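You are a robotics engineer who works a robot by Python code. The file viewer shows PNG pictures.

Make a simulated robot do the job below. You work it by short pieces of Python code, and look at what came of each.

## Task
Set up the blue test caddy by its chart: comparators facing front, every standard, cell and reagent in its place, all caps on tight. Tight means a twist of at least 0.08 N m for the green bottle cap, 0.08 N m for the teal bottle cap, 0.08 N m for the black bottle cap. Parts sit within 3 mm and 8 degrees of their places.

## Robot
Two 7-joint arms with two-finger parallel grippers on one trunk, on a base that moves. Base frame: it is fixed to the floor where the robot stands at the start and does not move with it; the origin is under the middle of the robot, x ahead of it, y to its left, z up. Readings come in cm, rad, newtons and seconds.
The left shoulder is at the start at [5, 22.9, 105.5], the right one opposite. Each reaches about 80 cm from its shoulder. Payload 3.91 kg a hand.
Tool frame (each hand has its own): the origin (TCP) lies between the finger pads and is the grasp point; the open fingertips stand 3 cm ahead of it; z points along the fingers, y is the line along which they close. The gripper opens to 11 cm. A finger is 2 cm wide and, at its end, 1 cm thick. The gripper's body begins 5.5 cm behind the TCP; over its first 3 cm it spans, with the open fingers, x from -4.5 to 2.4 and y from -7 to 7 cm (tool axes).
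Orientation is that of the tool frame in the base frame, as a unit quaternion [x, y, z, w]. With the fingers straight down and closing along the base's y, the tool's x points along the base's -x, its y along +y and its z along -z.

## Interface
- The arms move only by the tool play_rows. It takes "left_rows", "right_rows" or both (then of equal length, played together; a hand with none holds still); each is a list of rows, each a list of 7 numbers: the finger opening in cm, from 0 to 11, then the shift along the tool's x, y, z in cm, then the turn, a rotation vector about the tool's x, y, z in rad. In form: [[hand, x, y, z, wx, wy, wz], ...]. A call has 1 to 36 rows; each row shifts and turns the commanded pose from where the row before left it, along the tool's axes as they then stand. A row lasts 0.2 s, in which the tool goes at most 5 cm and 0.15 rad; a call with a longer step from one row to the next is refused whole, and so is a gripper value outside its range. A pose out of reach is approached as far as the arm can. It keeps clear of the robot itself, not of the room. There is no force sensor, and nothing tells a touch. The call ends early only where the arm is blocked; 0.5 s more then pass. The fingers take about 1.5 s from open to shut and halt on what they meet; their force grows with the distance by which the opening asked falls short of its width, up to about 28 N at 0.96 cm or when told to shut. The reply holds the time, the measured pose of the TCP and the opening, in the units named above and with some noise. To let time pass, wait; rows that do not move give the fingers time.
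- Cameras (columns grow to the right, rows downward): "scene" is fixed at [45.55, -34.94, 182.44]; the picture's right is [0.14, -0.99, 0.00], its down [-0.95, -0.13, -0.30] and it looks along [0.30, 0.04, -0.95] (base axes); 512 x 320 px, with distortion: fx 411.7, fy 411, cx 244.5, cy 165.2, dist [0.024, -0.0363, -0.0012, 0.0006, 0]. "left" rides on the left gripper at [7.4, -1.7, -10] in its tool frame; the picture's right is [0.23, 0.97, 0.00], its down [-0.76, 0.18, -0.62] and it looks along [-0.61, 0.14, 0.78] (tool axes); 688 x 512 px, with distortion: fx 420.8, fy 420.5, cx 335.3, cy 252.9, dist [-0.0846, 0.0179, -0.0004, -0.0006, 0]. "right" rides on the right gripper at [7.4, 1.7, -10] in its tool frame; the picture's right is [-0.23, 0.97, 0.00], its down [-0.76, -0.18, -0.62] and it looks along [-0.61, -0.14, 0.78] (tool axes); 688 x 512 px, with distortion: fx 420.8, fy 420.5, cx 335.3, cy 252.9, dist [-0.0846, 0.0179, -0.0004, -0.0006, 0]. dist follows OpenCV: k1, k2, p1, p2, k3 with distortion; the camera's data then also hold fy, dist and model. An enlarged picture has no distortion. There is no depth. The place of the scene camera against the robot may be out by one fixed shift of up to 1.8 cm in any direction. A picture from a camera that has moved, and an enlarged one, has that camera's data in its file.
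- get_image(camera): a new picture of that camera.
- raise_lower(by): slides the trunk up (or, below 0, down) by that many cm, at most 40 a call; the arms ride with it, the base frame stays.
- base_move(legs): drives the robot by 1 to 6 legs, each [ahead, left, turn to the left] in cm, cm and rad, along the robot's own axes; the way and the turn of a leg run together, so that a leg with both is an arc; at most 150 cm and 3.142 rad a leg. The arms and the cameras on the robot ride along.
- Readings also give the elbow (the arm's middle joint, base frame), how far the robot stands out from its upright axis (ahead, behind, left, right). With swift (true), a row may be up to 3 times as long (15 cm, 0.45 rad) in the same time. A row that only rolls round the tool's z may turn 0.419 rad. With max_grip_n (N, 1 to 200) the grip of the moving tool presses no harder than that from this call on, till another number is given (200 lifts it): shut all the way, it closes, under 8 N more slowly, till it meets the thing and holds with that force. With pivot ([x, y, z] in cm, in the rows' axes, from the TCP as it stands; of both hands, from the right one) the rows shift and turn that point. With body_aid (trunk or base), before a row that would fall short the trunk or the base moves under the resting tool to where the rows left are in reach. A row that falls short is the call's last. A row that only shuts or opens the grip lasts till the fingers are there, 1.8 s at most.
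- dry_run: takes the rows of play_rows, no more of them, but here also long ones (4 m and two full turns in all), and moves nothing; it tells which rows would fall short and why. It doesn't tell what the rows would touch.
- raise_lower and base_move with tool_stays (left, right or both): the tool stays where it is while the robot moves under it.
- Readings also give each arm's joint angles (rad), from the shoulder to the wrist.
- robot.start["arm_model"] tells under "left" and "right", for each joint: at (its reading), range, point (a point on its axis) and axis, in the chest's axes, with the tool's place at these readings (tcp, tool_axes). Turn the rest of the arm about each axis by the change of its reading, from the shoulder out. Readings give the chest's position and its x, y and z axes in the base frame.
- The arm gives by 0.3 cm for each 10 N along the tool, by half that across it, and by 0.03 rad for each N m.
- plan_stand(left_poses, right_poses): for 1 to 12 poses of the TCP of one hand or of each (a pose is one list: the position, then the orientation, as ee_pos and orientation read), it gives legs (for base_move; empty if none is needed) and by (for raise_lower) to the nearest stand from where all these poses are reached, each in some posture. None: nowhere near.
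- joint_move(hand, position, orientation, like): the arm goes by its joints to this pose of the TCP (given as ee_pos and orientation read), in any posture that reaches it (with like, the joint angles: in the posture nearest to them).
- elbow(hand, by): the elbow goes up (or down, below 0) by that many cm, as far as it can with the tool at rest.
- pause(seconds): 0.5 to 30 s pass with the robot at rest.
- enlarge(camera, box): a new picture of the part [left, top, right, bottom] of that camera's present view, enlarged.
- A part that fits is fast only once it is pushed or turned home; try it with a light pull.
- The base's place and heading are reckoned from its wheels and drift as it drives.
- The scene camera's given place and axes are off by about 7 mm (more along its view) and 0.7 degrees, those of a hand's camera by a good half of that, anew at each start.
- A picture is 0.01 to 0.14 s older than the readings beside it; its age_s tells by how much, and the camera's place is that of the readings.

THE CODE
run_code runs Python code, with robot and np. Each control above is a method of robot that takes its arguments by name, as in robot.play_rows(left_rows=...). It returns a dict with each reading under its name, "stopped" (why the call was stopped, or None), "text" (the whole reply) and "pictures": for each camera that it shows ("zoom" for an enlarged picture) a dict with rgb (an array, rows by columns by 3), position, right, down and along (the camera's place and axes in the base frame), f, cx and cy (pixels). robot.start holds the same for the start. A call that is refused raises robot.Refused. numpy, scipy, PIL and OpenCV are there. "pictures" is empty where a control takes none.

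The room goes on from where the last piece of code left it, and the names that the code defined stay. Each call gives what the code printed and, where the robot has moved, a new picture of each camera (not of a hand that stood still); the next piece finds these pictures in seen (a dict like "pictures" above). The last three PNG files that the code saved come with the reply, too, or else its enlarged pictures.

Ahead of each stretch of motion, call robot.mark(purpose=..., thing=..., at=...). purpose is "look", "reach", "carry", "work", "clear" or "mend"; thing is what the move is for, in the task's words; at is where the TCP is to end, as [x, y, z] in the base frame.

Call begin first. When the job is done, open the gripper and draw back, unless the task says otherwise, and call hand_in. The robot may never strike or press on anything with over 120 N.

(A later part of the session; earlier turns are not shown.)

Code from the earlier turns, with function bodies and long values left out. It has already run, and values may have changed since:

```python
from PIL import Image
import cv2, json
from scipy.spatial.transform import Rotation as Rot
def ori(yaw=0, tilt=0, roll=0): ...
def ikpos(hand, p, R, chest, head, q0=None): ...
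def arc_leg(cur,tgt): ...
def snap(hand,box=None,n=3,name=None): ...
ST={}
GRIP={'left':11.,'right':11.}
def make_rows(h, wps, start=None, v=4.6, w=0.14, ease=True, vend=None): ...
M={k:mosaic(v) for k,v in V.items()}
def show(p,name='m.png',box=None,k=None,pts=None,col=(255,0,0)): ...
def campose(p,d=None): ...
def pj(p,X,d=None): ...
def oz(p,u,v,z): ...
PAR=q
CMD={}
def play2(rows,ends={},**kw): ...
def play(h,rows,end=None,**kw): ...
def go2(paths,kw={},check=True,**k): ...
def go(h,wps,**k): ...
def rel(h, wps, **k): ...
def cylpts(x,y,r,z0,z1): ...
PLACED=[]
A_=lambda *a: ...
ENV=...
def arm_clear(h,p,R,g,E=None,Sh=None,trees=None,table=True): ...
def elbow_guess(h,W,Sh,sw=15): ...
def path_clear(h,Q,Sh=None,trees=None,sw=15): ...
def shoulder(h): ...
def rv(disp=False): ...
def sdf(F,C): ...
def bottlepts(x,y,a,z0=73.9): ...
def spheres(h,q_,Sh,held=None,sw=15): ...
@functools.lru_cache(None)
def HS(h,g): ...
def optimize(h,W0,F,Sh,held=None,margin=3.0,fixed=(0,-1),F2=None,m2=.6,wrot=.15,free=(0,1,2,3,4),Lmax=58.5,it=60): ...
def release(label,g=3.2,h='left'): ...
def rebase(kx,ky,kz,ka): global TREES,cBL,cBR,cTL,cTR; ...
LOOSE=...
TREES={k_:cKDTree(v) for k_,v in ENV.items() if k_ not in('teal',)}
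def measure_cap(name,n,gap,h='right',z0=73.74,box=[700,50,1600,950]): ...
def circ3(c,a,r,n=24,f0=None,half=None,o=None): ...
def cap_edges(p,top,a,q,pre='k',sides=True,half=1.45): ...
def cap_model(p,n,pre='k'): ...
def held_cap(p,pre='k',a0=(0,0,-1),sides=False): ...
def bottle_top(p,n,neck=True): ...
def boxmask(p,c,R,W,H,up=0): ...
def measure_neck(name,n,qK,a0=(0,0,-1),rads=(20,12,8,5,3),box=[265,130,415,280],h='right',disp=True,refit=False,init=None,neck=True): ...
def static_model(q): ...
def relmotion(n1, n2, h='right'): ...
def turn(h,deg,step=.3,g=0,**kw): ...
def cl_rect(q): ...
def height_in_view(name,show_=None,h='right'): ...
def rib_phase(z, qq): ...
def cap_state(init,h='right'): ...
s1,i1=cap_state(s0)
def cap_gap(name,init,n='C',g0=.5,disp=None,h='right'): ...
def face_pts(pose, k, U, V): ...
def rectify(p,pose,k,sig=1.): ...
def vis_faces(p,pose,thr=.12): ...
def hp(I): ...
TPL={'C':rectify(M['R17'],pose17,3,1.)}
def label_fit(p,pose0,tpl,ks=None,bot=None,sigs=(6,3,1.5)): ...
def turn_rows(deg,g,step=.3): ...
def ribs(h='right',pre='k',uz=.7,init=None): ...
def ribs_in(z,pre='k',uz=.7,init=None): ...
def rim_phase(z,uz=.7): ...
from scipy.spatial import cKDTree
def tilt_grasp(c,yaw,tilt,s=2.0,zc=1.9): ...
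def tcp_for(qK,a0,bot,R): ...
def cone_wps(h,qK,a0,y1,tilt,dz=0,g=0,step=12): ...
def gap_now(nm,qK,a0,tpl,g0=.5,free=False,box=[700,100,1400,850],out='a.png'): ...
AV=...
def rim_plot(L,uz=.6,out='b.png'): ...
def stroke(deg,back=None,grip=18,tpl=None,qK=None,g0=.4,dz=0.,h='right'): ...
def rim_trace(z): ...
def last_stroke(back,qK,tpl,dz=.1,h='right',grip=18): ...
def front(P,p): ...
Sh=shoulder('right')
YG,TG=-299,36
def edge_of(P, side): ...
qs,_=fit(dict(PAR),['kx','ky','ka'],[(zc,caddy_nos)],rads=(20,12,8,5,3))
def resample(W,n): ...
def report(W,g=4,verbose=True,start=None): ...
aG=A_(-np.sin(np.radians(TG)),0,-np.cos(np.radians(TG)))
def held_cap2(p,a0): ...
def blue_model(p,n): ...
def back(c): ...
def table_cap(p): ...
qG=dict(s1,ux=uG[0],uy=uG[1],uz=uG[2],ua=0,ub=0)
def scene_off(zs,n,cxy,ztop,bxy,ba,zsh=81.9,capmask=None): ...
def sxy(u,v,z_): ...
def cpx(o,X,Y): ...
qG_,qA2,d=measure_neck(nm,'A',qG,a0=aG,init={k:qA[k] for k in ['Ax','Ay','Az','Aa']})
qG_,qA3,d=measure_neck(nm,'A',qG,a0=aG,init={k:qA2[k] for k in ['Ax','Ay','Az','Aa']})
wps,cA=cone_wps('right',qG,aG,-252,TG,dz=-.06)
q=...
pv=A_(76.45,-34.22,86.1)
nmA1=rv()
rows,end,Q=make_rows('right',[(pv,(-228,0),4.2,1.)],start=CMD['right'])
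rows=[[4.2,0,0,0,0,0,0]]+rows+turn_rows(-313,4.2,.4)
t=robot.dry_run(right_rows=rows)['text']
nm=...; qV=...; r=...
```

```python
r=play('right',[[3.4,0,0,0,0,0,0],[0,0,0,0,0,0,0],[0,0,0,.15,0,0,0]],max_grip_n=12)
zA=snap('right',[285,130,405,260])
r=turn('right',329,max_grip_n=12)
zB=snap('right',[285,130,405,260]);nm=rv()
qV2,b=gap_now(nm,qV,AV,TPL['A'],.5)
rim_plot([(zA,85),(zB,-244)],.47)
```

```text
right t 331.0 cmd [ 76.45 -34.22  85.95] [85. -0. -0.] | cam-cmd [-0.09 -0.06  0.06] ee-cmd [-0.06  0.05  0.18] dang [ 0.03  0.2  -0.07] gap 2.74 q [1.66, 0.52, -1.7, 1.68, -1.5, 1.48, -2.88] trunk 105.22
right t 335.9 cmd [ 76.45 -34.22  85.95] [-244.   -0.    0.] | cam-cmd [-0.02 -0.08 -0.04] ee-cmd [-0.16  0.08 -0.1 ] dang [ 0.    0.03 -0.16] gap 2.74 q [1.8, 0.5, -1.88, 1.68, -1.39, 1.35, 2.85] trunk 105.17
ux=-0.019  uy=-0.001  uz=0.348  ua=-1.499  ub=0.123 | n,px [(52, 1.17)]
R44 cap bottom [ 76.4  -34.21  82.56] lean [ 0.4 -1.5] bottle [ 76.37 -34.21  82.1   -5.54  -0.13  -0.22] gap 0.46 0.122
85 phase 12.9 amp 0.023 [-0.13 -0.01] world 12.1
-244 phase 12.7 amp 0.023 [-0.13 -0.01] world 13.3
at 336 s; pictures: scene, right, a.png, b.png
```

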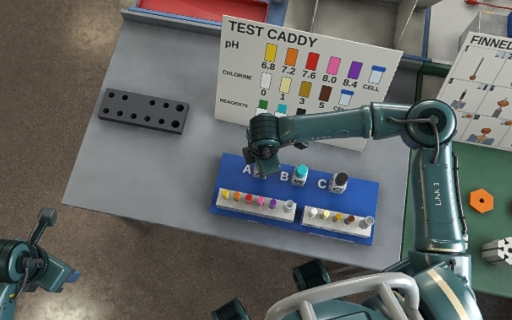

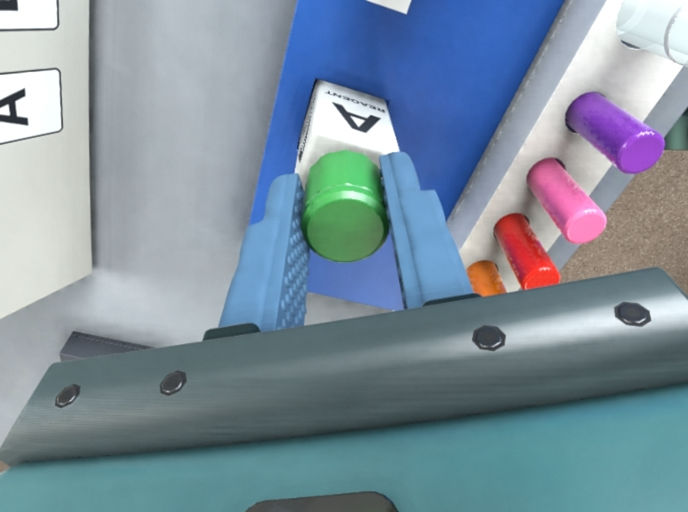

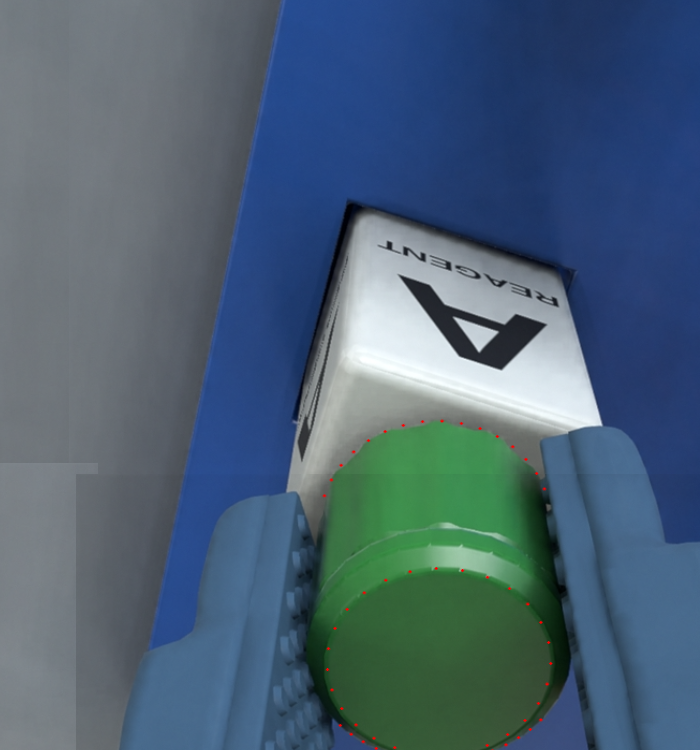

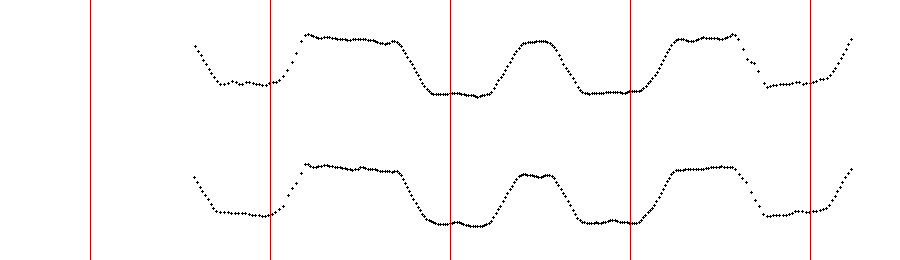

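```python
robot.mark(purpose='work',thing='green bottle cap',at=CMD['right'][0].round(1).tolist())
qV4,L=last_stroke(329,dict(qV2,uz=.6),TPL['A'],dz=.05)
```

```text
right t 340.0 cmd [ 76.45 -34.22  85.95] [85. -0. -0.] | cam-cmd [-0.   -0.08 -0.05] ee-cmd [-0.18  0.06 -0.12] dang [-0.13  0.15  0.18] gap 3.83 q [1.66, 0.52, -1.7, 1.68, -1.5, 1.48, -2.88] trunk 105.45
ux=0.034  uy=-0.043  uz=0.458  ua=-1.906  ub=0.211 | n,px [(47, 0.86)]
R45 cap bottom [ 76.5  -34.23  82.45] lean [-0.2 -2. ] bottle [ 76.48 -34.24  81.99  -4.7    0.1   -0.07] gap 0.46 0.122
right t 340.8 cmd [ 76.45 -34.22  85.9 ] [85. -0. -0.] | cam-cmd [-0.01 -0.08  0.03] ee-cmd [-0.18  0.06 -0.05] dang [-0.08  0.18  0.18] gap 2.7 q [1.66, 0.52, -1.7, 1.68, -1.5, 1.48, -2.88] trunk 105.45
right t 345.2 cmd [ 76.45 -34.22  85.9 ] [-229.   -0.    0.] | cam-cmd [-0.03  0.02 -0.02] ee-cmd [-0.04  0.13 -0.11] dang [ 0.03 -0.05 -0.24] gap 2.69 q [1.8, 0.5, -1.87, 1.68, -1.4, 1.36, 2.59] trunk 105.09
right t 346.0 cmd [ 76.45 -34.22  85.9 ] [-244.   -0.    0.] | cam-cmd [ 0.02 -0.08 -0.16] ee-cmd [ 0.01  0.15 -0.15] dang [ 0.15  0.19 -0.04] gap 2.69 q [1.8, 0.5, -1.88, 1.68, -1.39, 1.35, 2.84] trunk 105.09
ux=0.045  uy=0.010  uz=0.456  ua=-1.804  ub=0.542 | n,px [(54, 0.99)]
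R46 cap bottom [ 76.46 -34.24  82.28] lean [ 0.4 -2. ] bottle [ 76.43 -34.23  82.06  -6.43   0.17  -0.26] gap 0.22 0.123
84.91714858204605 phase 10.1 amp 0.023 [-0.   -0.01] world 14.8
-228.96576325727702 phase 10.1 amp 0.023 [-0.   -0.01] world 0.9
-243.84959319348854 phase 10.1 amp 0.024 [-0.   -0.01] world 16.1
at 346 s; pictures: scene, c.png, a.png, b.png
```

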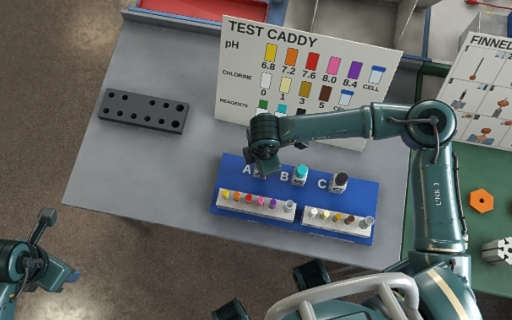

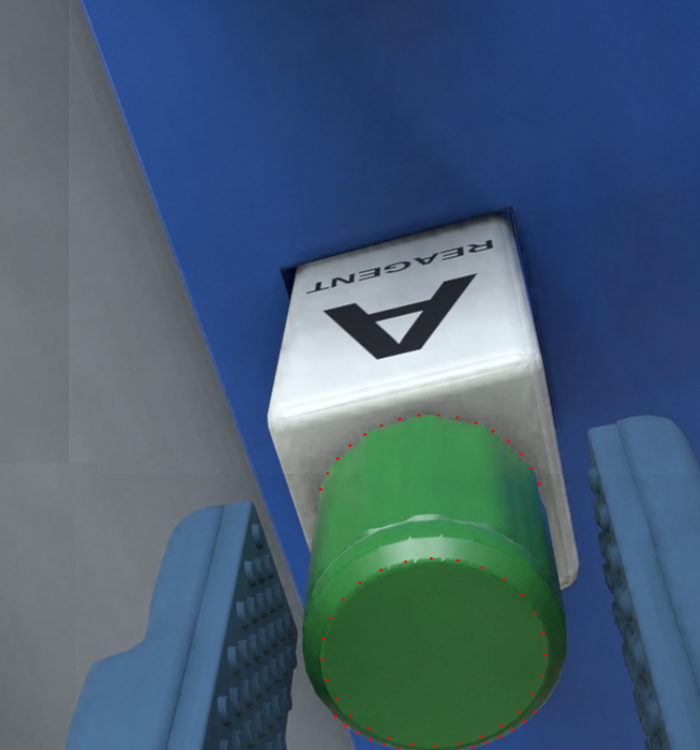

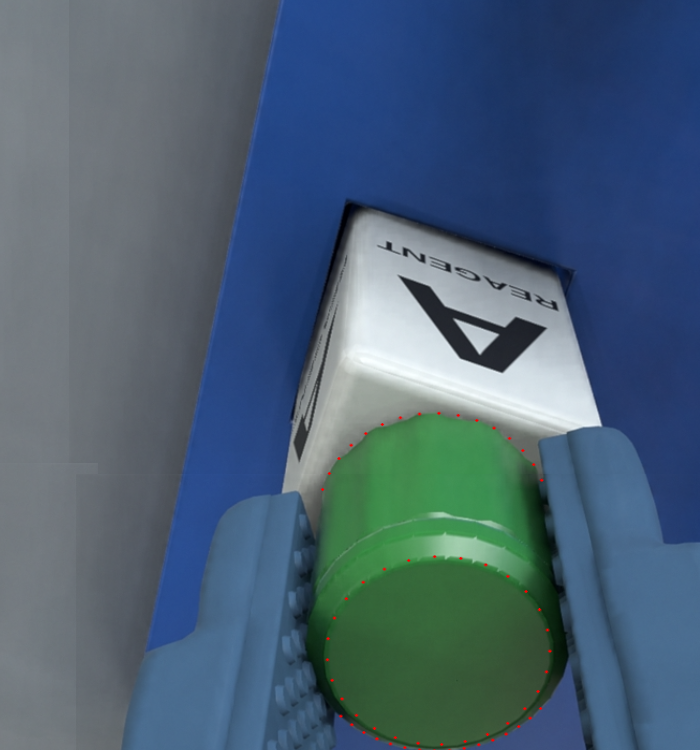

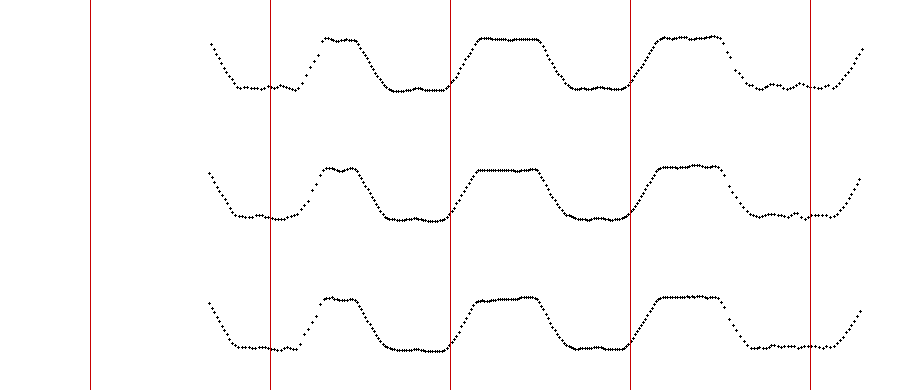

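```python
qV5,L=last_stroke(70,dict(qV4,uz=.7),TPL['A'],dz=.05)
```

```text
right t 347.8 cmd [ 76.45 -34.22  85.9 ] [-174.   -0.    0.] | cam-cmd [0.12 0.11 0.04] ee-cmd [-0.03  0.16  0.05] dang [-0.04 -0.11 -0.12] gap 3.77 q [1.76, 0.51, -1.83, 1.68, -1.42, 1.39, 1.63] trunk 105.09
ux=0.051  uy=0.029  uz=0.792  ua=-1.861  ub=0.460 | n,px [(44, 0.64)]
R47 cap bottom [ 76.53 -34.12  82.15] lean [ 1.8 -0.4] bottle [ 76.51 -34.13  81.9   -5.14   0.1   -0.04] gap 0.25 0.093
right t 348.8 cmd [ 76.45 -34.22  85.85] [-174.   -0.    0.] | cam-cmd [ 0.22 -0.03  0.14] ee-cmd [-0.02  0.21 -0.07] dang [-0.07  0.05 -0.09] gap 2.7 q [1.76, 0.51, -1.83, 1.68, -1.42, 1.39, 1.63] trunk 105.08
right t 350.2 cmd [ 76.45 -34.22  85.85] [-229.   -0.    0.] | cam-cmd [-0.   -0.04  0.04] ee-cmd [-0.03  0.26 -0.05] dang [ 0.06 -0.07 -0.06] gap 2.71 q [1.8, 0.5, -1.88, 1.68, -1.39, 1.36, 2.58] trunk 105.11
right t 350.9 cmd [ 76.45 -34.22  85.85] [-244.   -0.    0.] | cam-cmd [-0.01 -0.17  0.07] ee-cmd [-0.06  0.23 -0.05] dang [ 0.51  0.03 -0.33] gap 2.72 q [1.8, 0.5, -1.89, 1.68, -1.39, 1.35, 2.84] trunk 105.11
ux=0.057  uy=0.004  uz=0.724  ua=-1.786  ub=0.314 | n,px [(54, 0.88)]
R48 cap bottom [ 76.45 -34.34  82.2 ] lean [ 0.2 -1.9] bottle [ 76.43 -34.33  82.02  -6.54   0.29  -0.37] gap 0.18 0.126
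-174.07244305709807 phase -9.8 amp 0.022 [-0.06 -0.01] world 15.7
-228.939845433661 phase 14.3 amp 0.023 [-0.01 -0.01] world 26.8
-243.4946501595606 phase -0.4 amp 0.025 [-0.02 -0.01] world 26.9
at 351 s; pictures: scene, c.png, a.png, b.png
```

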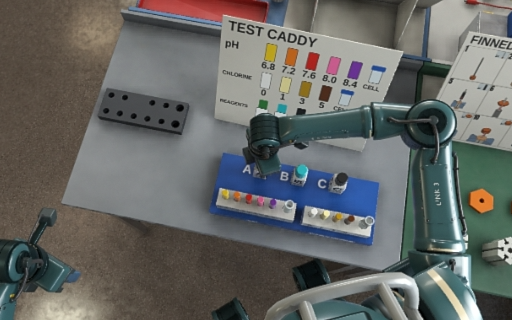

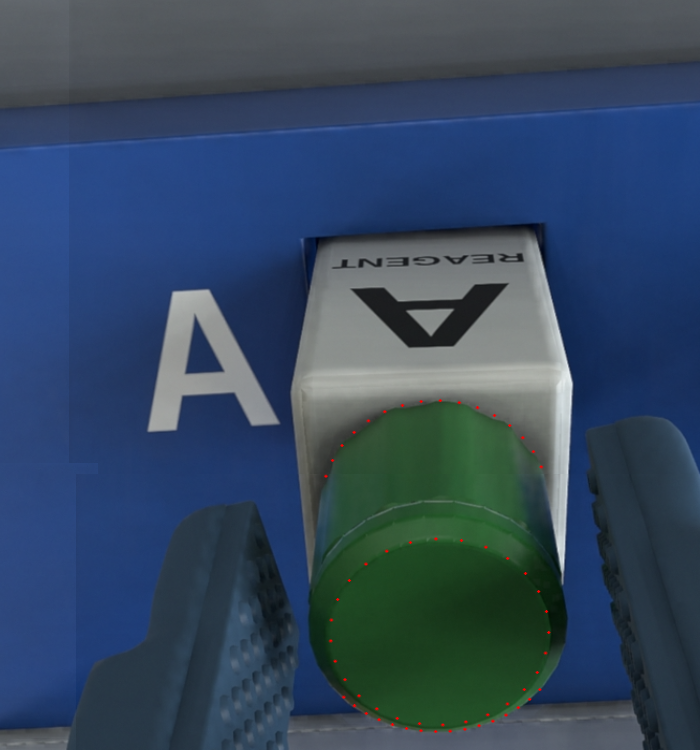

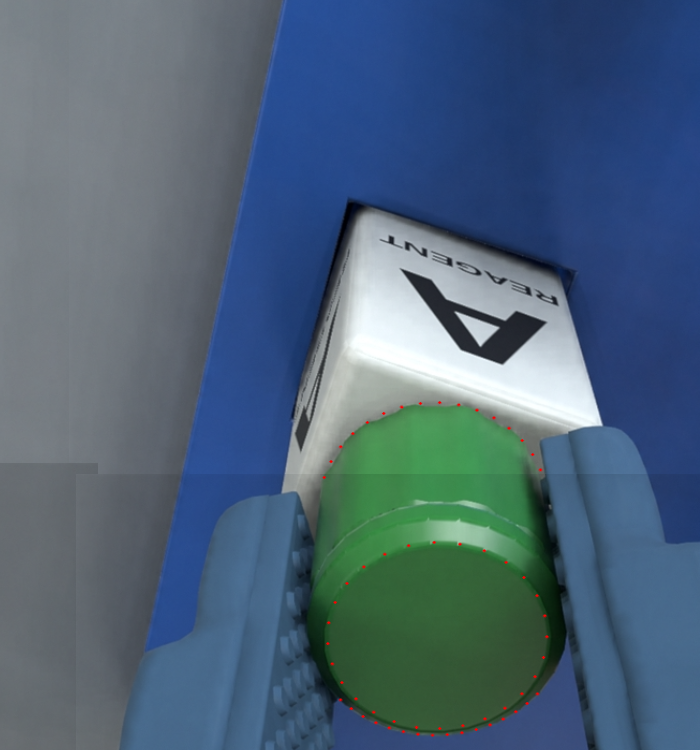

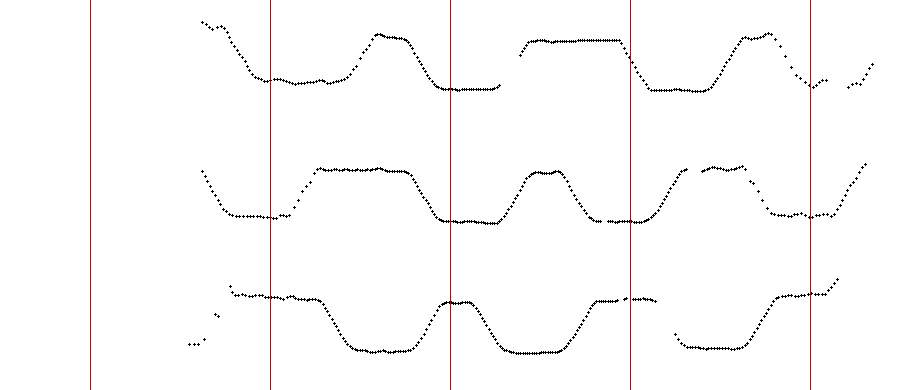

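```python
sA=snap('scene',[0,0,256,160]);sB=snap('scene',[0,140,288,320]);sC=snap('scene',[200,200,392,320])
show(sA,'a.png',None,2.);show(sB,'b.png',None,2.);show(sC,'c.png',None,2.)
print([ (c.round(2),k) for c,k in PLACED[-2:]])
print(robot.start['text'][:1500])
```

```text
[(array([ 66.84, -42.19,  79.63]), 'e'), (array([ 65.72, -61.15,  79.53]), 'e')]
clock: 0.0
left_ee_pos: [49.44, 8.73, 106.43]
left_orientation: [0.0, 1.0, 0.0, 0.001]
left_finger_gap: 11.02
left_joint angles: [1.864, 0.353, -1.368, 1.318, -1.368, 1.927, -2.112]
left_elbow: [33.46, 31.61, 114.48]
right_ee_pos: [34.92, -22.63, 108.93]
right_orientation: [0.0, 1.0, 0.0, 0.001]
right_finger_gap: 11.0
right_joint angles: [2.002, 0.93, -1.309, 1.953, -1.063, 2.011, -1.967]
right_elbow: [22.99, -46.63, 114.21]
trunk travel left (down, up): [-27.5, 22.8]
robot x, y, heading: [-0.14, 0.14, 0.004]
stands out: [54.1, 29.5, 38.6, 53.3]
chest position: [-0.16, -0.14, 105.5]
chest axes: [[1.0, 0.0, 0.0], [0.0, 1.0, 0.0], [0.0, 0.0, 1.0]]
at 351 s; pictures: a.png, b.png, c.png
```

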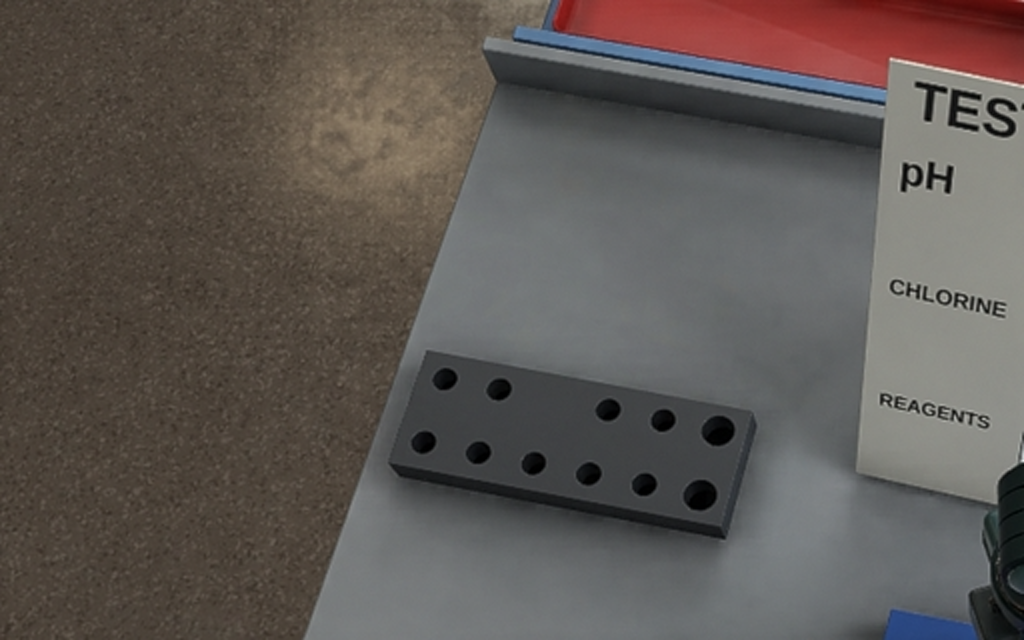

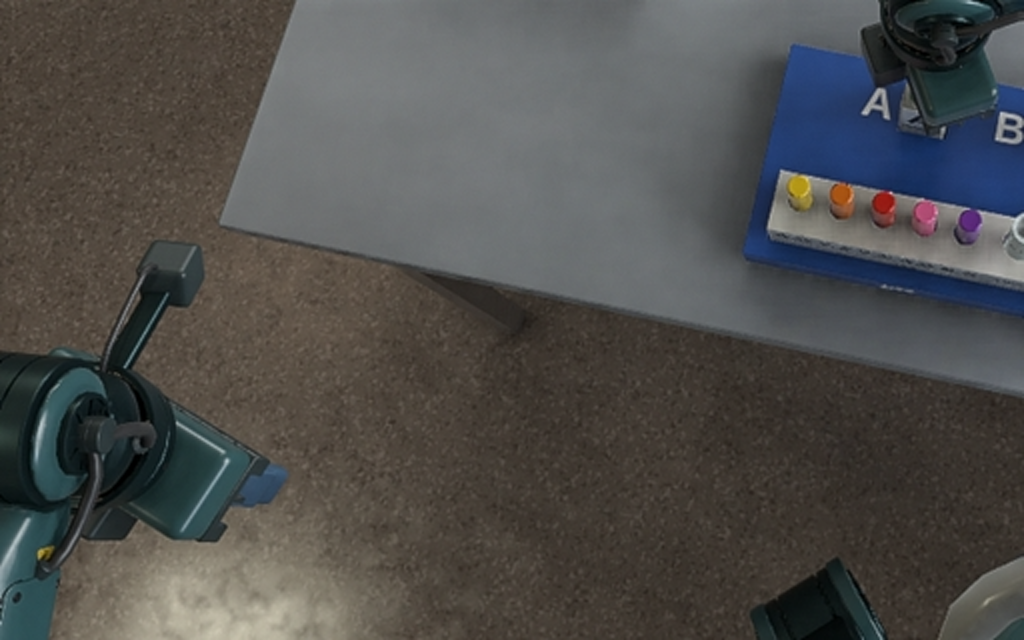

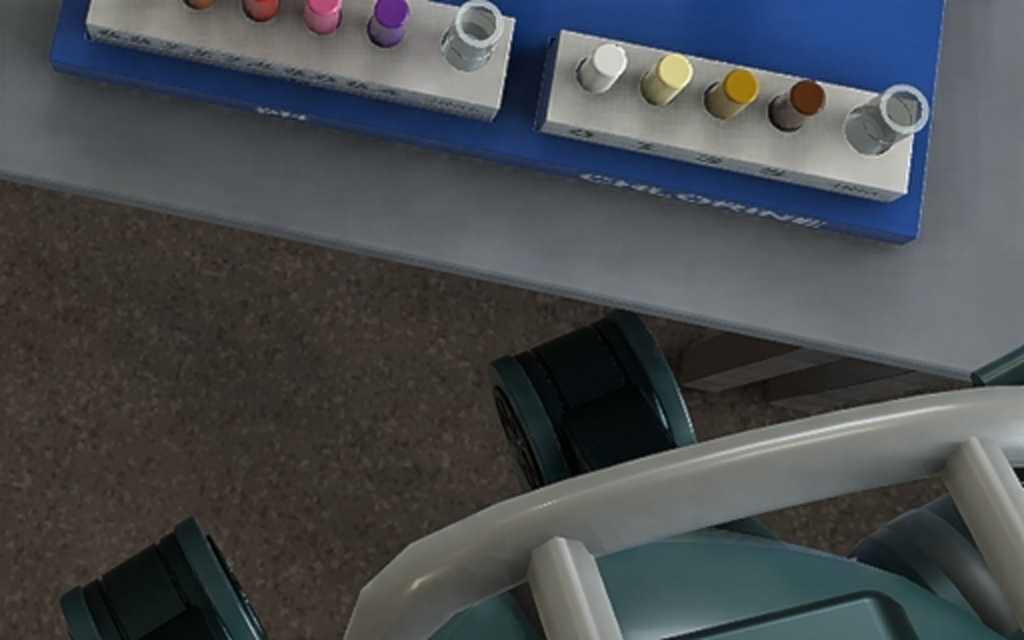

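```python
Rz_=Rot.from_euler('z',PAR['ka']-qs['ka'],degrees=True).as_matrix()
s2c=lambda P:(np.asarray(P)-[qs['kx'],qs['ky'],0])@Rz_.T+[PAR['kx'],PAR['ky'],0]
f=lambda p,X,Y,z_:s2c(oz(p,(X-.5)/2,(Y-.5)/2,z_)).round(1)
print('left edge',f(sB,221,225,73.8),f(sA,305,638,73.8),f(sA,497,84,73.8),'rim top',f(sA,484,40,78),f(sA,884,105,78),'blue table',f(sA,516,30,78),f(sA,552,2,73.8))
print('leg foot',f(sB,520,330,0),f(sB,505,342,0))
print('rack',[f(sA,*uv,77.5).tolist() for uv in[(427,351),(755,412),(724,525),(390,464)]])
b=np.array(ST['robot x, y, heading']);Rb=Rot.from_euler('z',b[2]).as_matrix();rob=lambda P:((P-[b[0],b[1],0])@Rb).round(1)
for nm_,uv in [('knee R',(560,335)),('knee L',(130,550)),('rail',(560,482)),('rail',(690,438)),('rail',(410,543))]:
    print(nm_,[rob(f(sC,*uv,z_)).tolist() for z_ in(45,60,72,100,125)])
for n in ['R39','R42']:
    p=M[n];print(n,campose(p)[0].round(1))
show(M['R39'],'a.png',None,.55);show(M[nmA1],'b.png',None,.55);show(M['R26'],'c.png',None,.55)
```

```text
left edge [59.7 17.3 73.8] [72.2 16.6 73.8] [118.1  13.8  73.8] rim top [118.8  13.7  78. ] [117.4 -16.8  78. ] blue table [120.   11.6  78. ] [126.1  11.2  73.8]
leg foot [63.1 12.4  0. ] [61.4 13.9  0. ]
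rack [[93.2, 12.0, 77.5], [91.8, -11.8, 77.5], [83.1, -11.2, 77.5], [84.4, 12.4, 77.5]]
knee R [[19.7, -14.0, 45.0], [19.7, -11.7, 60.0], [19.6, -9.9, 72.0], [19.5, -5.4, 100.0], [19.5, -1.5, 125.0]]
knee L [[20.1, 14.7, 45.0], [20.0, 13.9, 60.0], [19.9, 13.2, 72.0], [19.8, 11.7, 100.0], [19.7, 10.4, 125.0]]
rail [[12.2, -10.0, 45.0], [13.0, -8.0, 60.0], [13.6, -6.5, 72.0], [15.0, -3.0, 100.0], [16.4, 0.2, 125.0]]
rail [[10.9, -18.1, 45.0], [11.9, -15.3, 60.0], [12.6, -13.0, 72.0], [14.3, -7.8, 100.0], [15.9, -3.2, 125.0]]
rail [[13.1, -0.3, 45.0], [13.8, 0.6, 60.0], [14.3, 1.2, 72.0], [15.6, 2.8, 100.0], [16.8, 4.2, 125.0]]
R39 [ 88.1 -41.1  93. ]
R42 [ 79.  -47.4  90.4]
at 351 s; pictures: a.png, b.png, c.png
```

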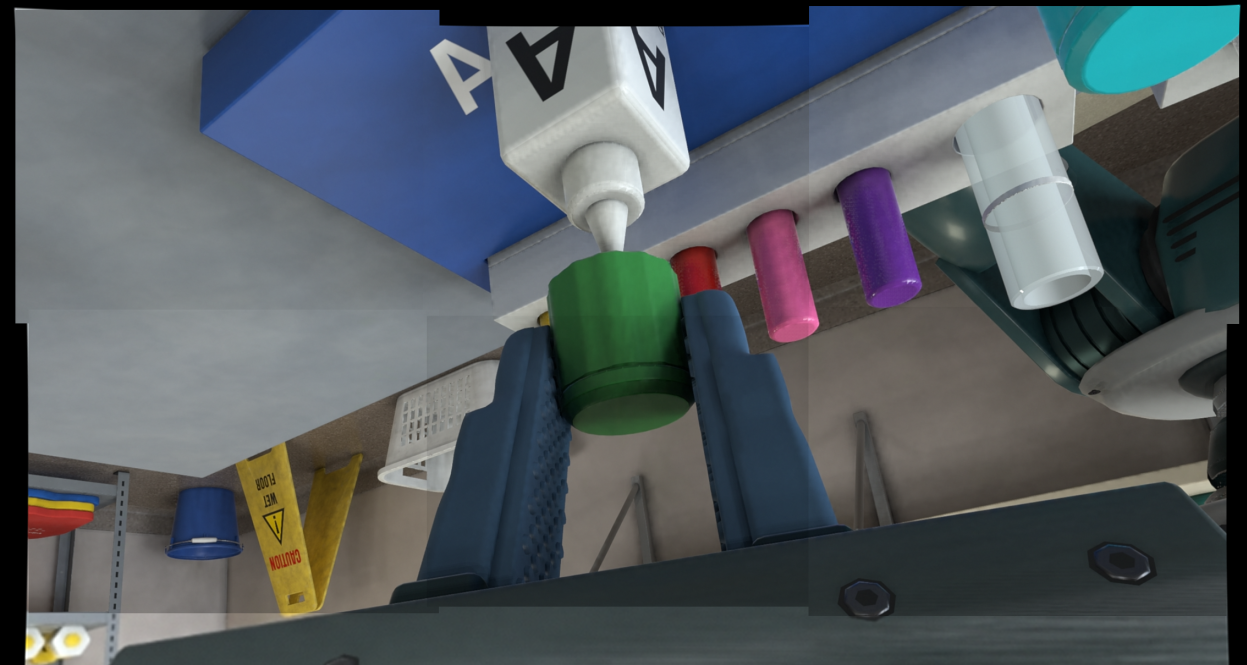

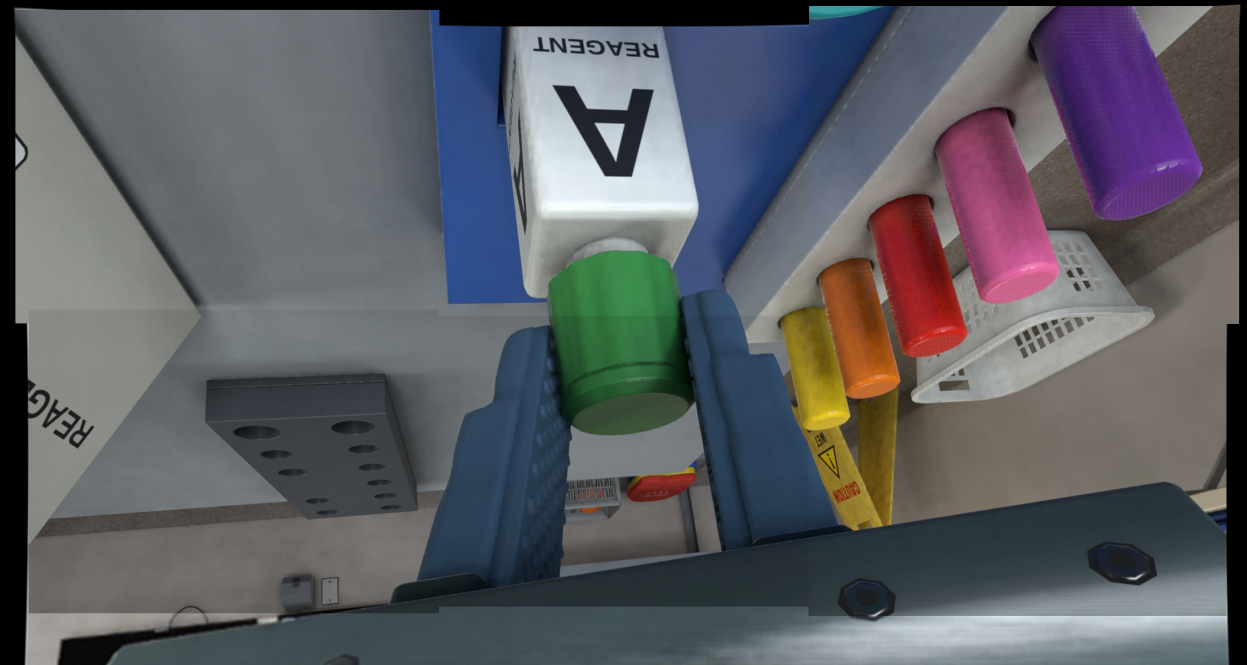

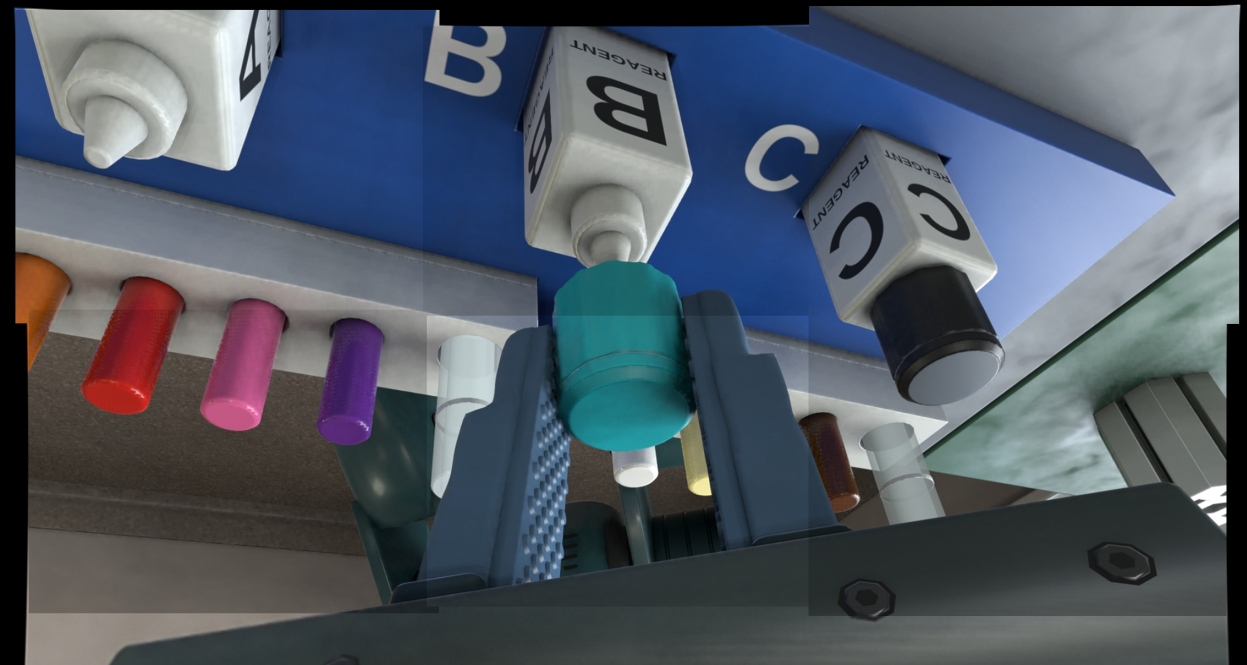

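```python
p=M['R39'];print('floor things',[oz(p,X/.55,Y/.55,0).round(0).tolist() for X,Y in[(400,395),(497,362),(237,462),(360,455),(205,490)]],oz(M[nmA1],1088/.55,233/.55,0).round(0))
ENV['AB']=np.vstack([ENV['AB'],cylpts(76.45,-34.2,1.42,82,85.2)]);ENV.pop('teal',None);ENV.pop('green',None)
ENV['rack']=np.array([[83.1+(91.8-83.1)*a+1.35*b_,-11.2-.6*a+23.7*b_,z_] for a in np.linspace(0,1,15) for b_ in np.linspace(0,1,40) for z_ in(75.5,77.5)])
ENV['tray']=np.array([[x+.055*(y-10),y,80.5] for x in np.arange(121,140,.7) for y in np.arange(-30,11,.7)])
TREES={k:cKDTree(v) for k,v in ENV.items()}
T0={k:TREES[k] for k in ['chart','chart3','rim','rack','tray']}
def blue_grasp(c,head,tilt,top=True,low=.3,roll=0):
    # fingers lean by tilt towards compass heading 'head'; the lowest fingertip corner lies 'low' over the table, near the cap's axis
    R=ori(head+180,-tilt,roll) if top else ori(head,tilt,roll)
    corner=A_(-.75 if top else .75,0,3.-.25)*1.;t=np.radians(tilt)
    drop=3*np.cos(t)+np.sin(t)-.1
    p=A_(c[0],c[1],0)-R@(corner+A_(.15 if top else -.15,0,0));p[2]=c[2]+low+drop
    return p,R
def best_grasp(h,c,Sh,heads,tilts,top=True,g=4.0,Lmax=57.5,sw=15):
    out=[]
    for hd_ in heads:
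        for t in tilts:
            p_,R=blue_grasp(c,hd_,t,top);E,L=elbow_guess(h,p_-19*R[:,2],Sh,sw)
            if L>Lmax: continue
            cl=arm_clear(h,p_,R,g,E,Sh,T0);m=min(v[0]+(1.5 if v[1] in('tip','finger') else 0) for v in cl.values());out.append((round(m,1),hd_,t,round(L,1),{k:v for k,v in cl.items() if v[0]<4}))
    return sorted(out,key=lambda a:-(min(a[0],3.5)-.02*a[2]))
edge_y=lambda x:17.3-(x-59.7)*.06
def sh_at(b,h,z_): return np.r_[np.array(b[:2])+Rot.from_euler('z',b[2],degrees=True).as_matrix()[:2,:2]@[5,22.9 if h=='left' else -22.9],z_]
for bx in(88,95,102):
  for hd0 in(-105,-95,-85):
    for tz in(100,105.3):
        b=(bx,edge_y(bx)+22,hd0)
        l=best_grasp('left',LOOSE['blue2'],sh_at(b,'left',tz),range(-110,-74,5),range(25,61,5));r_=best_grasp('right',LOOSE['blue1'],sh_at(b,'right',tz),range(-100,-39,5),range(15,61,5))
        print(np.round(b,0),tz,'L',l[0][:4] if l else None,'R',r_[0][:4] if r_ else None)
```

```text
floor things [[-51.0, 131.0, 0.0], [-58.0, 93.0, 0.0], [-43.0, 219.0, 0.0], [-77.0, 189.0, 0.0], [-51.0, 260.0, 0.0]] [-79.  94.   0.]
[  88.   38. -105.] 100 L (2.6, -110, 25, np.float64(56.2)) R None
[  88.   38. -105.] 105.3 L (2.6, -110, 25, np.float64(57.0)) R None
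[ 88.  38. -95.] 100 L (2.0, -110, 35, np.float64(57.0)) R None
[ 88.  38. -95.] 105.3 L (1.3, -100, 35, np.float64(57.3)) R None
[ 88.  38. -85.] 100 L (0.7, -95, 45, np.float64(57.5)) R (3.0, -50, 50, np.float64(57.4))
[ 88.  38. -85.] 105.3 L (-0.1, -95, 55, np.float64(57.0)) R (1.5, -50, 60, np.float64(57.5))
[  95.   37. -105.] 100 L (2.6, -110, 25, np.float64(55.5)) R None
[  95.   37. -105.] 105.3 L (2.6, -110, 25, np.float64(56.3)) R None
[ 95.  37. -95.] 100 L (2.0, -110, 35, np.float64(56.4)) R (3.1, -60, 50, np.float64(56.6))
[ 95.  37. -95.] 105.3 L (2.0, -110, 35, np.float64(57.3)) R (2.3, -65, 55, np.float64(57.4))
[ 95.  37. -85.] 100 L (0.7, -95, 45, np.float64(57.3)) R (3.0, -60, 40, np.float64(55.2))
[ 95.  37. -85.] 105.3 L (-0.1, -95, 55, np.float64(56.8)) R (3.0, -60, 40, np.float64(56.2))
[ 102.   37. -105.] 100 L (2.6, -110, 25, np.float64(55.7)) R (3.1, -55, 45, np.float64(57.1))
[ 102.   37. -105.] 105.3 L (2.6, -110, 25, np.float64(56.5)) R (3.1, -60, 50, np.float64(57.3))
[102.  37. -95.] 100 L (2.0, -110, 35, np.float64(56.6)) R (3.0, -60, 40, np.float64(54.7))
[102.  37. -95.] 105.3 L (1.7, -105, 35, np.float64(57.4)) R (3.0, -60, 40, np.float64(55.7))
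[102.  37. -85.] 100 L (0.4, -95, 50, np.float64(56.9)) R (3.0, -60, 40, np.float64(50.8))
[102.  37. -85.] 105.3 L (-0.1, -95, 55, np.float64(57.5)) R (3.0, -60, 40, np.float64(52.0))
at 351 s; pictures: none, as the robot has not moved
```

```python
for bx,hd0 in[(98,-100),(102,-100),(102,-108),(107,-105),(107,-113),(111,-110)]:
    for tz in(105.3,):
        b=(bx,edge_y(bx)+22,hd0);print(np.round(b,0),tz)
        for top in(True,False):
            l=best_grasp('left',LOOSE['blue2'],sh_at(b,'left',tz),range(-160,-89,10),range(10,51,5),top);r_=best_grasp('right',LOOSE['blue1'],sh_at(b,'right',tz),range(-100,-29,10),range(15,56,5),top)
            print('  top' if top else '  low','L',l[0] if l else None,'\n       R',r_[0] if r_ else None)
```

```text
[  98.   37. -100.] 105.3
  top L (2.2, -110, 30, np.float64(56.7), {'chart': (2.6, 'body'), 'rim': (1.0, 'finger'), 'tray': (2.2, 'plug')}) 
       R (2.3, -60, 55, np.float64(57.1), {'rim': (1.6, 'tip'), 'table': (2.3, 'plug')})
  low L (2.3, -110, 30, np.float64(56.7), {'chart': (2.6, 'body'), 'rim': (1.0, 'finger'), 'tray': (2.3, 'cam')}) 
       R (-0.1, -60, 55, np.float64(57.1), {'rim': (1.6, 'tip'), 'table': (-0.1, 'cam')})
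[ 102.   37. -100.] 105.3
  top L (2.2, -110, 30, np.float64(56.9), {'chart': (2.6, 'body'), 'rim': (1.0, 'finger'), 'tray': (2.2, 'plug')}) 
       R (3.0, -60, 45, np.float64(56.4), {'chart': (3.9, 'finger'), 'rim': (1.5, 'tip'), 'tray': (3.9, 'body'), 'table': (3.9, 'plug')})
  low L (2.3, -110, 30, np.float64(56.9), {'chart': (2.6, 'body'), 'rim': (1.0, 'finger'), 'tray': (2.3, 'cam')}) 
       R (2.7, -70, 45, np.float64(56.7), {'rim': (1.4, 'finger'), 'tray': (2.9, 'body'), 'table': (2.7, 'cam')})
[ 102.   37. -108.] 105.3
  top L (2.8, -120, 20, np.float64(57.3), {'chart': (3.6, 'body'), 'rim': (1.3, 'finger'), 'tray': (2.9, 'plug')}) 
       R None
  low L (2.8, -100, 20, np.float64(56.8), {'chart': (2.8, 'body'), 'rim': (1.3, 'finger'), 'tray': (3.5, 'body')}) 
       R None
[ 107.   36. -105.] 105.3
  top L (2.6, -110, 25, np.float64(57.1), {'chart': (2.8, 'body'), 'rim': (1.1, 'finger'), 'tray': (2.7, 'plug')}) 
       R (3.0, -60, 40, np.float64(56.8), {'chart': (3.3, 'wrist'), 'rim': (1.5, 'tip'), 'tray': (3.7, 'body')})
  low L (2.6, -110, 25, np.float64(57.1), {'chart': (2.8, 'body'), 'rim': (1.1, 'finger'), 'tray': (3.1, 'cam')}) 
       R (3.0, -60, 40, np.float64(56.8), {'chart': (3.3, 'wrist'), 'rim': (1.5, 'tip'), 'tray': (3.7, 'body')})
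[ 107.   36. -113.] 105.3
  top L (2.9, -90, 15, np.float64(57.5), {'chart': (3.0, 'wrist'), 'rim': (1.4, 'finger'), 'tray': (3.8, 'body')}) 
       R (2.3, -70, 55, np.float64(56.8), {'rim': (1.5, 'tip'), 'tray': (3.0, 'body'), 'table': (2.3, 'plug')})
  low L (2.9, -90, 15, np.float64(57.5), {'chart': (3.0, 'wrist'), 'rim': (1.4, 'finger'), 'tray': (3.8, 'body')}) 
       R (-0.1, -80, 55, np.float64(57.4), {'rim': (0.8, 'body'), 'tray': (1.8, 'body'), 'table': (-0.1, 'cam')})
[ 111.   36. -110.] 105.3
  top L (2.6, -110, 25, np.float64(56.0), {'chart': (2.8, 'body'), 'rim': (1.1, 'finger'), 'tray': (2.7, 'plug')}) 
       R (3.0, -60, 40, np.float64(56.9), {'chart': (3.3, 'wrist'), 'rim': (1.5, 'tip'), 'tray': (3.7, 'body')})
  low L (2.6, -110, 25, np.float64(56.0), {'chart': (2.8, 'body'), 'rim': (1.1, 'finger'), 'tray': (3.1, 'cam')}) 
       R (3.0, -60, 40, np.float64(56.9), {'chart': (3.3, 'wrist'), 'rim': (1.5, 'tip'), 'tray': (3.7, 'body')})
at 351 s; pictures: none, as the robot has not moved
```

```python
st=robot.start['pictures'];Image.fromarray(st['left']['rgb']).save('a.png')
L_=[]
for n,p in M.items():
    if p.get('hand')=='left':
        o,Rc_=campose(p);P=np.array([[x,y,0] for x in range(70,131,10) for y in range(20,50,5)],float);uv=pj(p,P);H,W_=p['rgb'].shape[:2]
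        t=(o[2]-74)/o[2];y74=o[1]+(P[:,1]-o[1])*t
        ok=((P-o)@Rc_[:,2]>3)&(uv[:,0]>0)&(uv[:,0]<W_)&(uv[:,1]>0)&(uv[:,1]<H*.7)&(y74>16.5)
        if ok.sum(): L_.append((int(ok.sum()),n,o.round(0).tolist()))
print(sorted(L_,reverse=True)[:6])
z=snap('left');Image.fromarray(z['rgb']).save('b.png')
if L_: show(M[sorted(L_,reverse=True)[0][1]],'c.png',None,.5)
```

```text
[]
at 351 s; pictures: a.png, b.png
```

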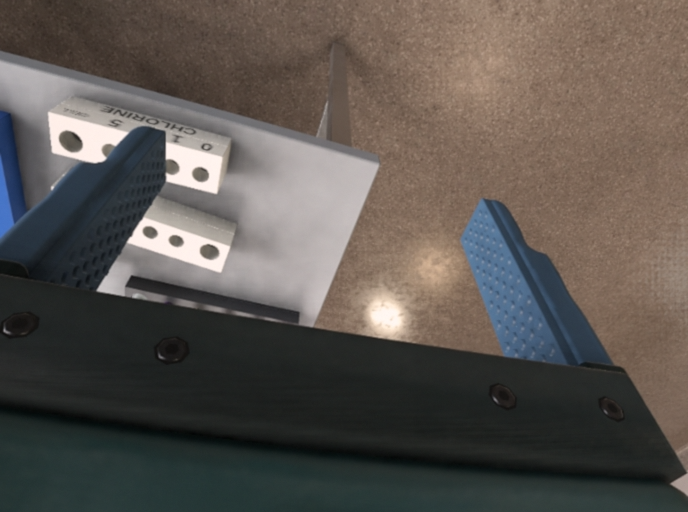

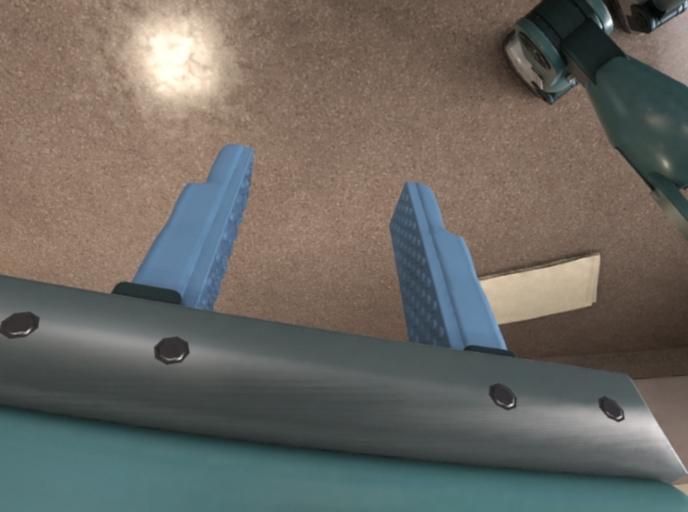

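```python
print('cloth',oz(z,598,255,0).round(0),oz(z,485,280,0).round(0),oz(z,595,302,0).round(0))
def rob2w(P,b=None):
    b=np.array(ST['robot x, y, heading']) if b is None else b;return Rot.from_euler('z',b[2]).as_matrix()@np.array(P,float)+[b[0],b[1],0]
hdg=np.degrees(ST['robot x, y, heading'][2])
p0=CMD['right'][0];pR=rob2w([37,-20,97]);pL=rob2w([42,22,97])
wR=[(p0+[0,0,4.2],(-243,0),3.9,3),(p0*.5+pR*.5+[0,0,2.5],(-185,0),4.2),(pR,(hdg-150,0),4.2)]
wL=[(pL,(hdg,25),4.2)]
rr,_,QR=make_rows('right',wR,start=(p0,CMD['right'][1]));rl,_,QL=make_rows('left',wL,start=CMD['left']);print(len(rr),len(rl),pR,pL)
QR[:,6]=3.9;print(path_clear('right',QR[2:],shoulder('right'),TREES),path_clear('left',QL,shoulder('left'),TREES))
for h,Q in(('right',QR),('left',QL)):
    q=np.array(ST[h+'_joint angles'])
    for q_ in Q: e,q=ikpos(h,q_[:3],ori(*q_[3:6]),ST['chest position'],.601,q)
    print(h,round(e,2),q.round(2))
```

```text
cloth [-45. -72.   0.] [-51. -36.   0.] [-68. -76.   0.]
19 17 [ 73.66586125 -47.23311271  97.        ] [54.04007793 -9.76541157 97.        ]
{'cells': (6.7, 'tip', 0), 'AB': (2.2, 'tip', 0)} {}
right 0.0 [ 2.08  0.91 -1.79  2.09 -1.21  1.59  0.62]
left 0.0 [ 2.18  1.04 -1.92  2.23 -1.62  1.36 -1.96]
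at 351 s; pictures: none, as the robot has not moved
```

```python
robot.mark(purpose='clear',thing='green bottle cap',at=pR.round(1).tolist())
r=play('right',[[3.9,0,0,0,0,0,0]])
nmA=rv()
r=go2({'right':wR,'left':wL});print(r['stopped'],r['stands out'],r['left_elbow'],r['right_elbow'])
qq,b=gap_now(nmA,dict(qV5,uz=.85),AV,TPL['A'],.2)
TAB=np.array([[54.,-75],[59.7,17.3],[118.1,13.8],[119,11.6],[180,8],[180,-80]],np.float32)
LEGS=np.array([[62.5,13.],[115.5,10.3],[123,7.5],[58,-70]])
BODY=np.array([[14,y] for y in np.linspace(-18,18,7)]+[[x,s*22] for x in np.linspace(-20,8,5) for s in(1,-1)]+[[-29.5,y] for y in(-15,0,15)],float)
KNEE=np.array([[x,y] for x in(10,20.5) for y in(-20,-14,-8,8,14,20)],float)
def sim_legs(b0,targets):
    b=np.array(b0,float);legs=[]
    for t in targets:
        t=A_(t[0],t[1],np.radians(t[2]));lg=arc_leg(b,t);legs.append(lg);m1=m2=99;n=60
        for i in range(n):
            th=b[2]+lg[2]/n/2;R2=np.array([[np.cos(th),-np.sin(th)],[np.sin(th),np.cos(th)]]);b=b+np.r_[R2@lg[:2],lg[2]]/n
            m1=min(m1,min(-cv2.pointPolygonTest(TAB,(float(x),float(y)),True) for x,y in BODY@R2.T+b[:2]))
            m2=min(m2,np.linalg.norm((KNEE@R2.T+b[:2])[:,None]-LEGS,axis=2).min()-2.5)
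        print(np.round(lg,2),'end',b.round(1),'table',round(m1,1),'legs',round(m2,1))
    return legs
legs=sim_legs(ST['robot x, y, heading'],[(42,54,-35),(97,45,-55),(95,40.5,-115)])
```

```text
right t 351.4 cmd [ 76.45 -34.22  85.85] [-244.   -0.    0.] | cam-cmd [-0.04  0.07  0.04] ee-cmd [-0.06  0.23 -0.05] dang [-0.09  0.1  -0.16] gap 3.9 q [1.8, 0.5, -1.89, 1.68, -1.39, 1.35, 2.85] trunk 105.1
right t 355.7 cmd [ 73.67 -47.23  97.  ] [-115.57   -0.      0.  ] | cam-cmd [ 0.09  0.15 -0.04] ee-cmd [-0.16  0.18 -0.07] dang [-0.18 -0.09  0.05] gap 4.21 q [1.91, 0.92, -1.6, 2.09, -1.27, 1.68, 0.66] trunk 105.38
left t 355.7 cmd [54.04 -9.77 97.  ] [34.43 25.   -0.  ] | cam-cmd [-0.06  0.14  0.07] ee-cmd [0.02 0.06 0.11] dang [-0.11  0.37 -0.05] gap 4.27 q [2.14, 1.05, -1.88, 2.23, -1.64, 1.37, -1.96] trunk 105.38
None [46.9, 29.5, 55.2, 52.3] [20.21, -0.85, 114.1] [77.73, -76.87, 112.26]
ux=0.054  uy=-0.046  uz=0.729  ua=-1.927  ub=0.236 | n,px [(54, 0.69)]
R49 cap bottom [ 76.45 -34.07  82.16] lean [ 0.5 -2. ] bottle [ 76.43 -34.07  81.98  -6.45   0.09   0.04] gap 0.18 0.121
[ 10.25 112.47  -1.21] end [42.  54.  -0.6] table 2.5 legs 9.3
[45.49 32.69 -0.35] end [97. 45. -1.] table 7.7 legs 9.0
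[ 4.51 -2.5  -1.05] end [95.  40.5 -2. ] table 5.7 legs 5.5
at 356 s; pictures: scene, right, left, a.png
```

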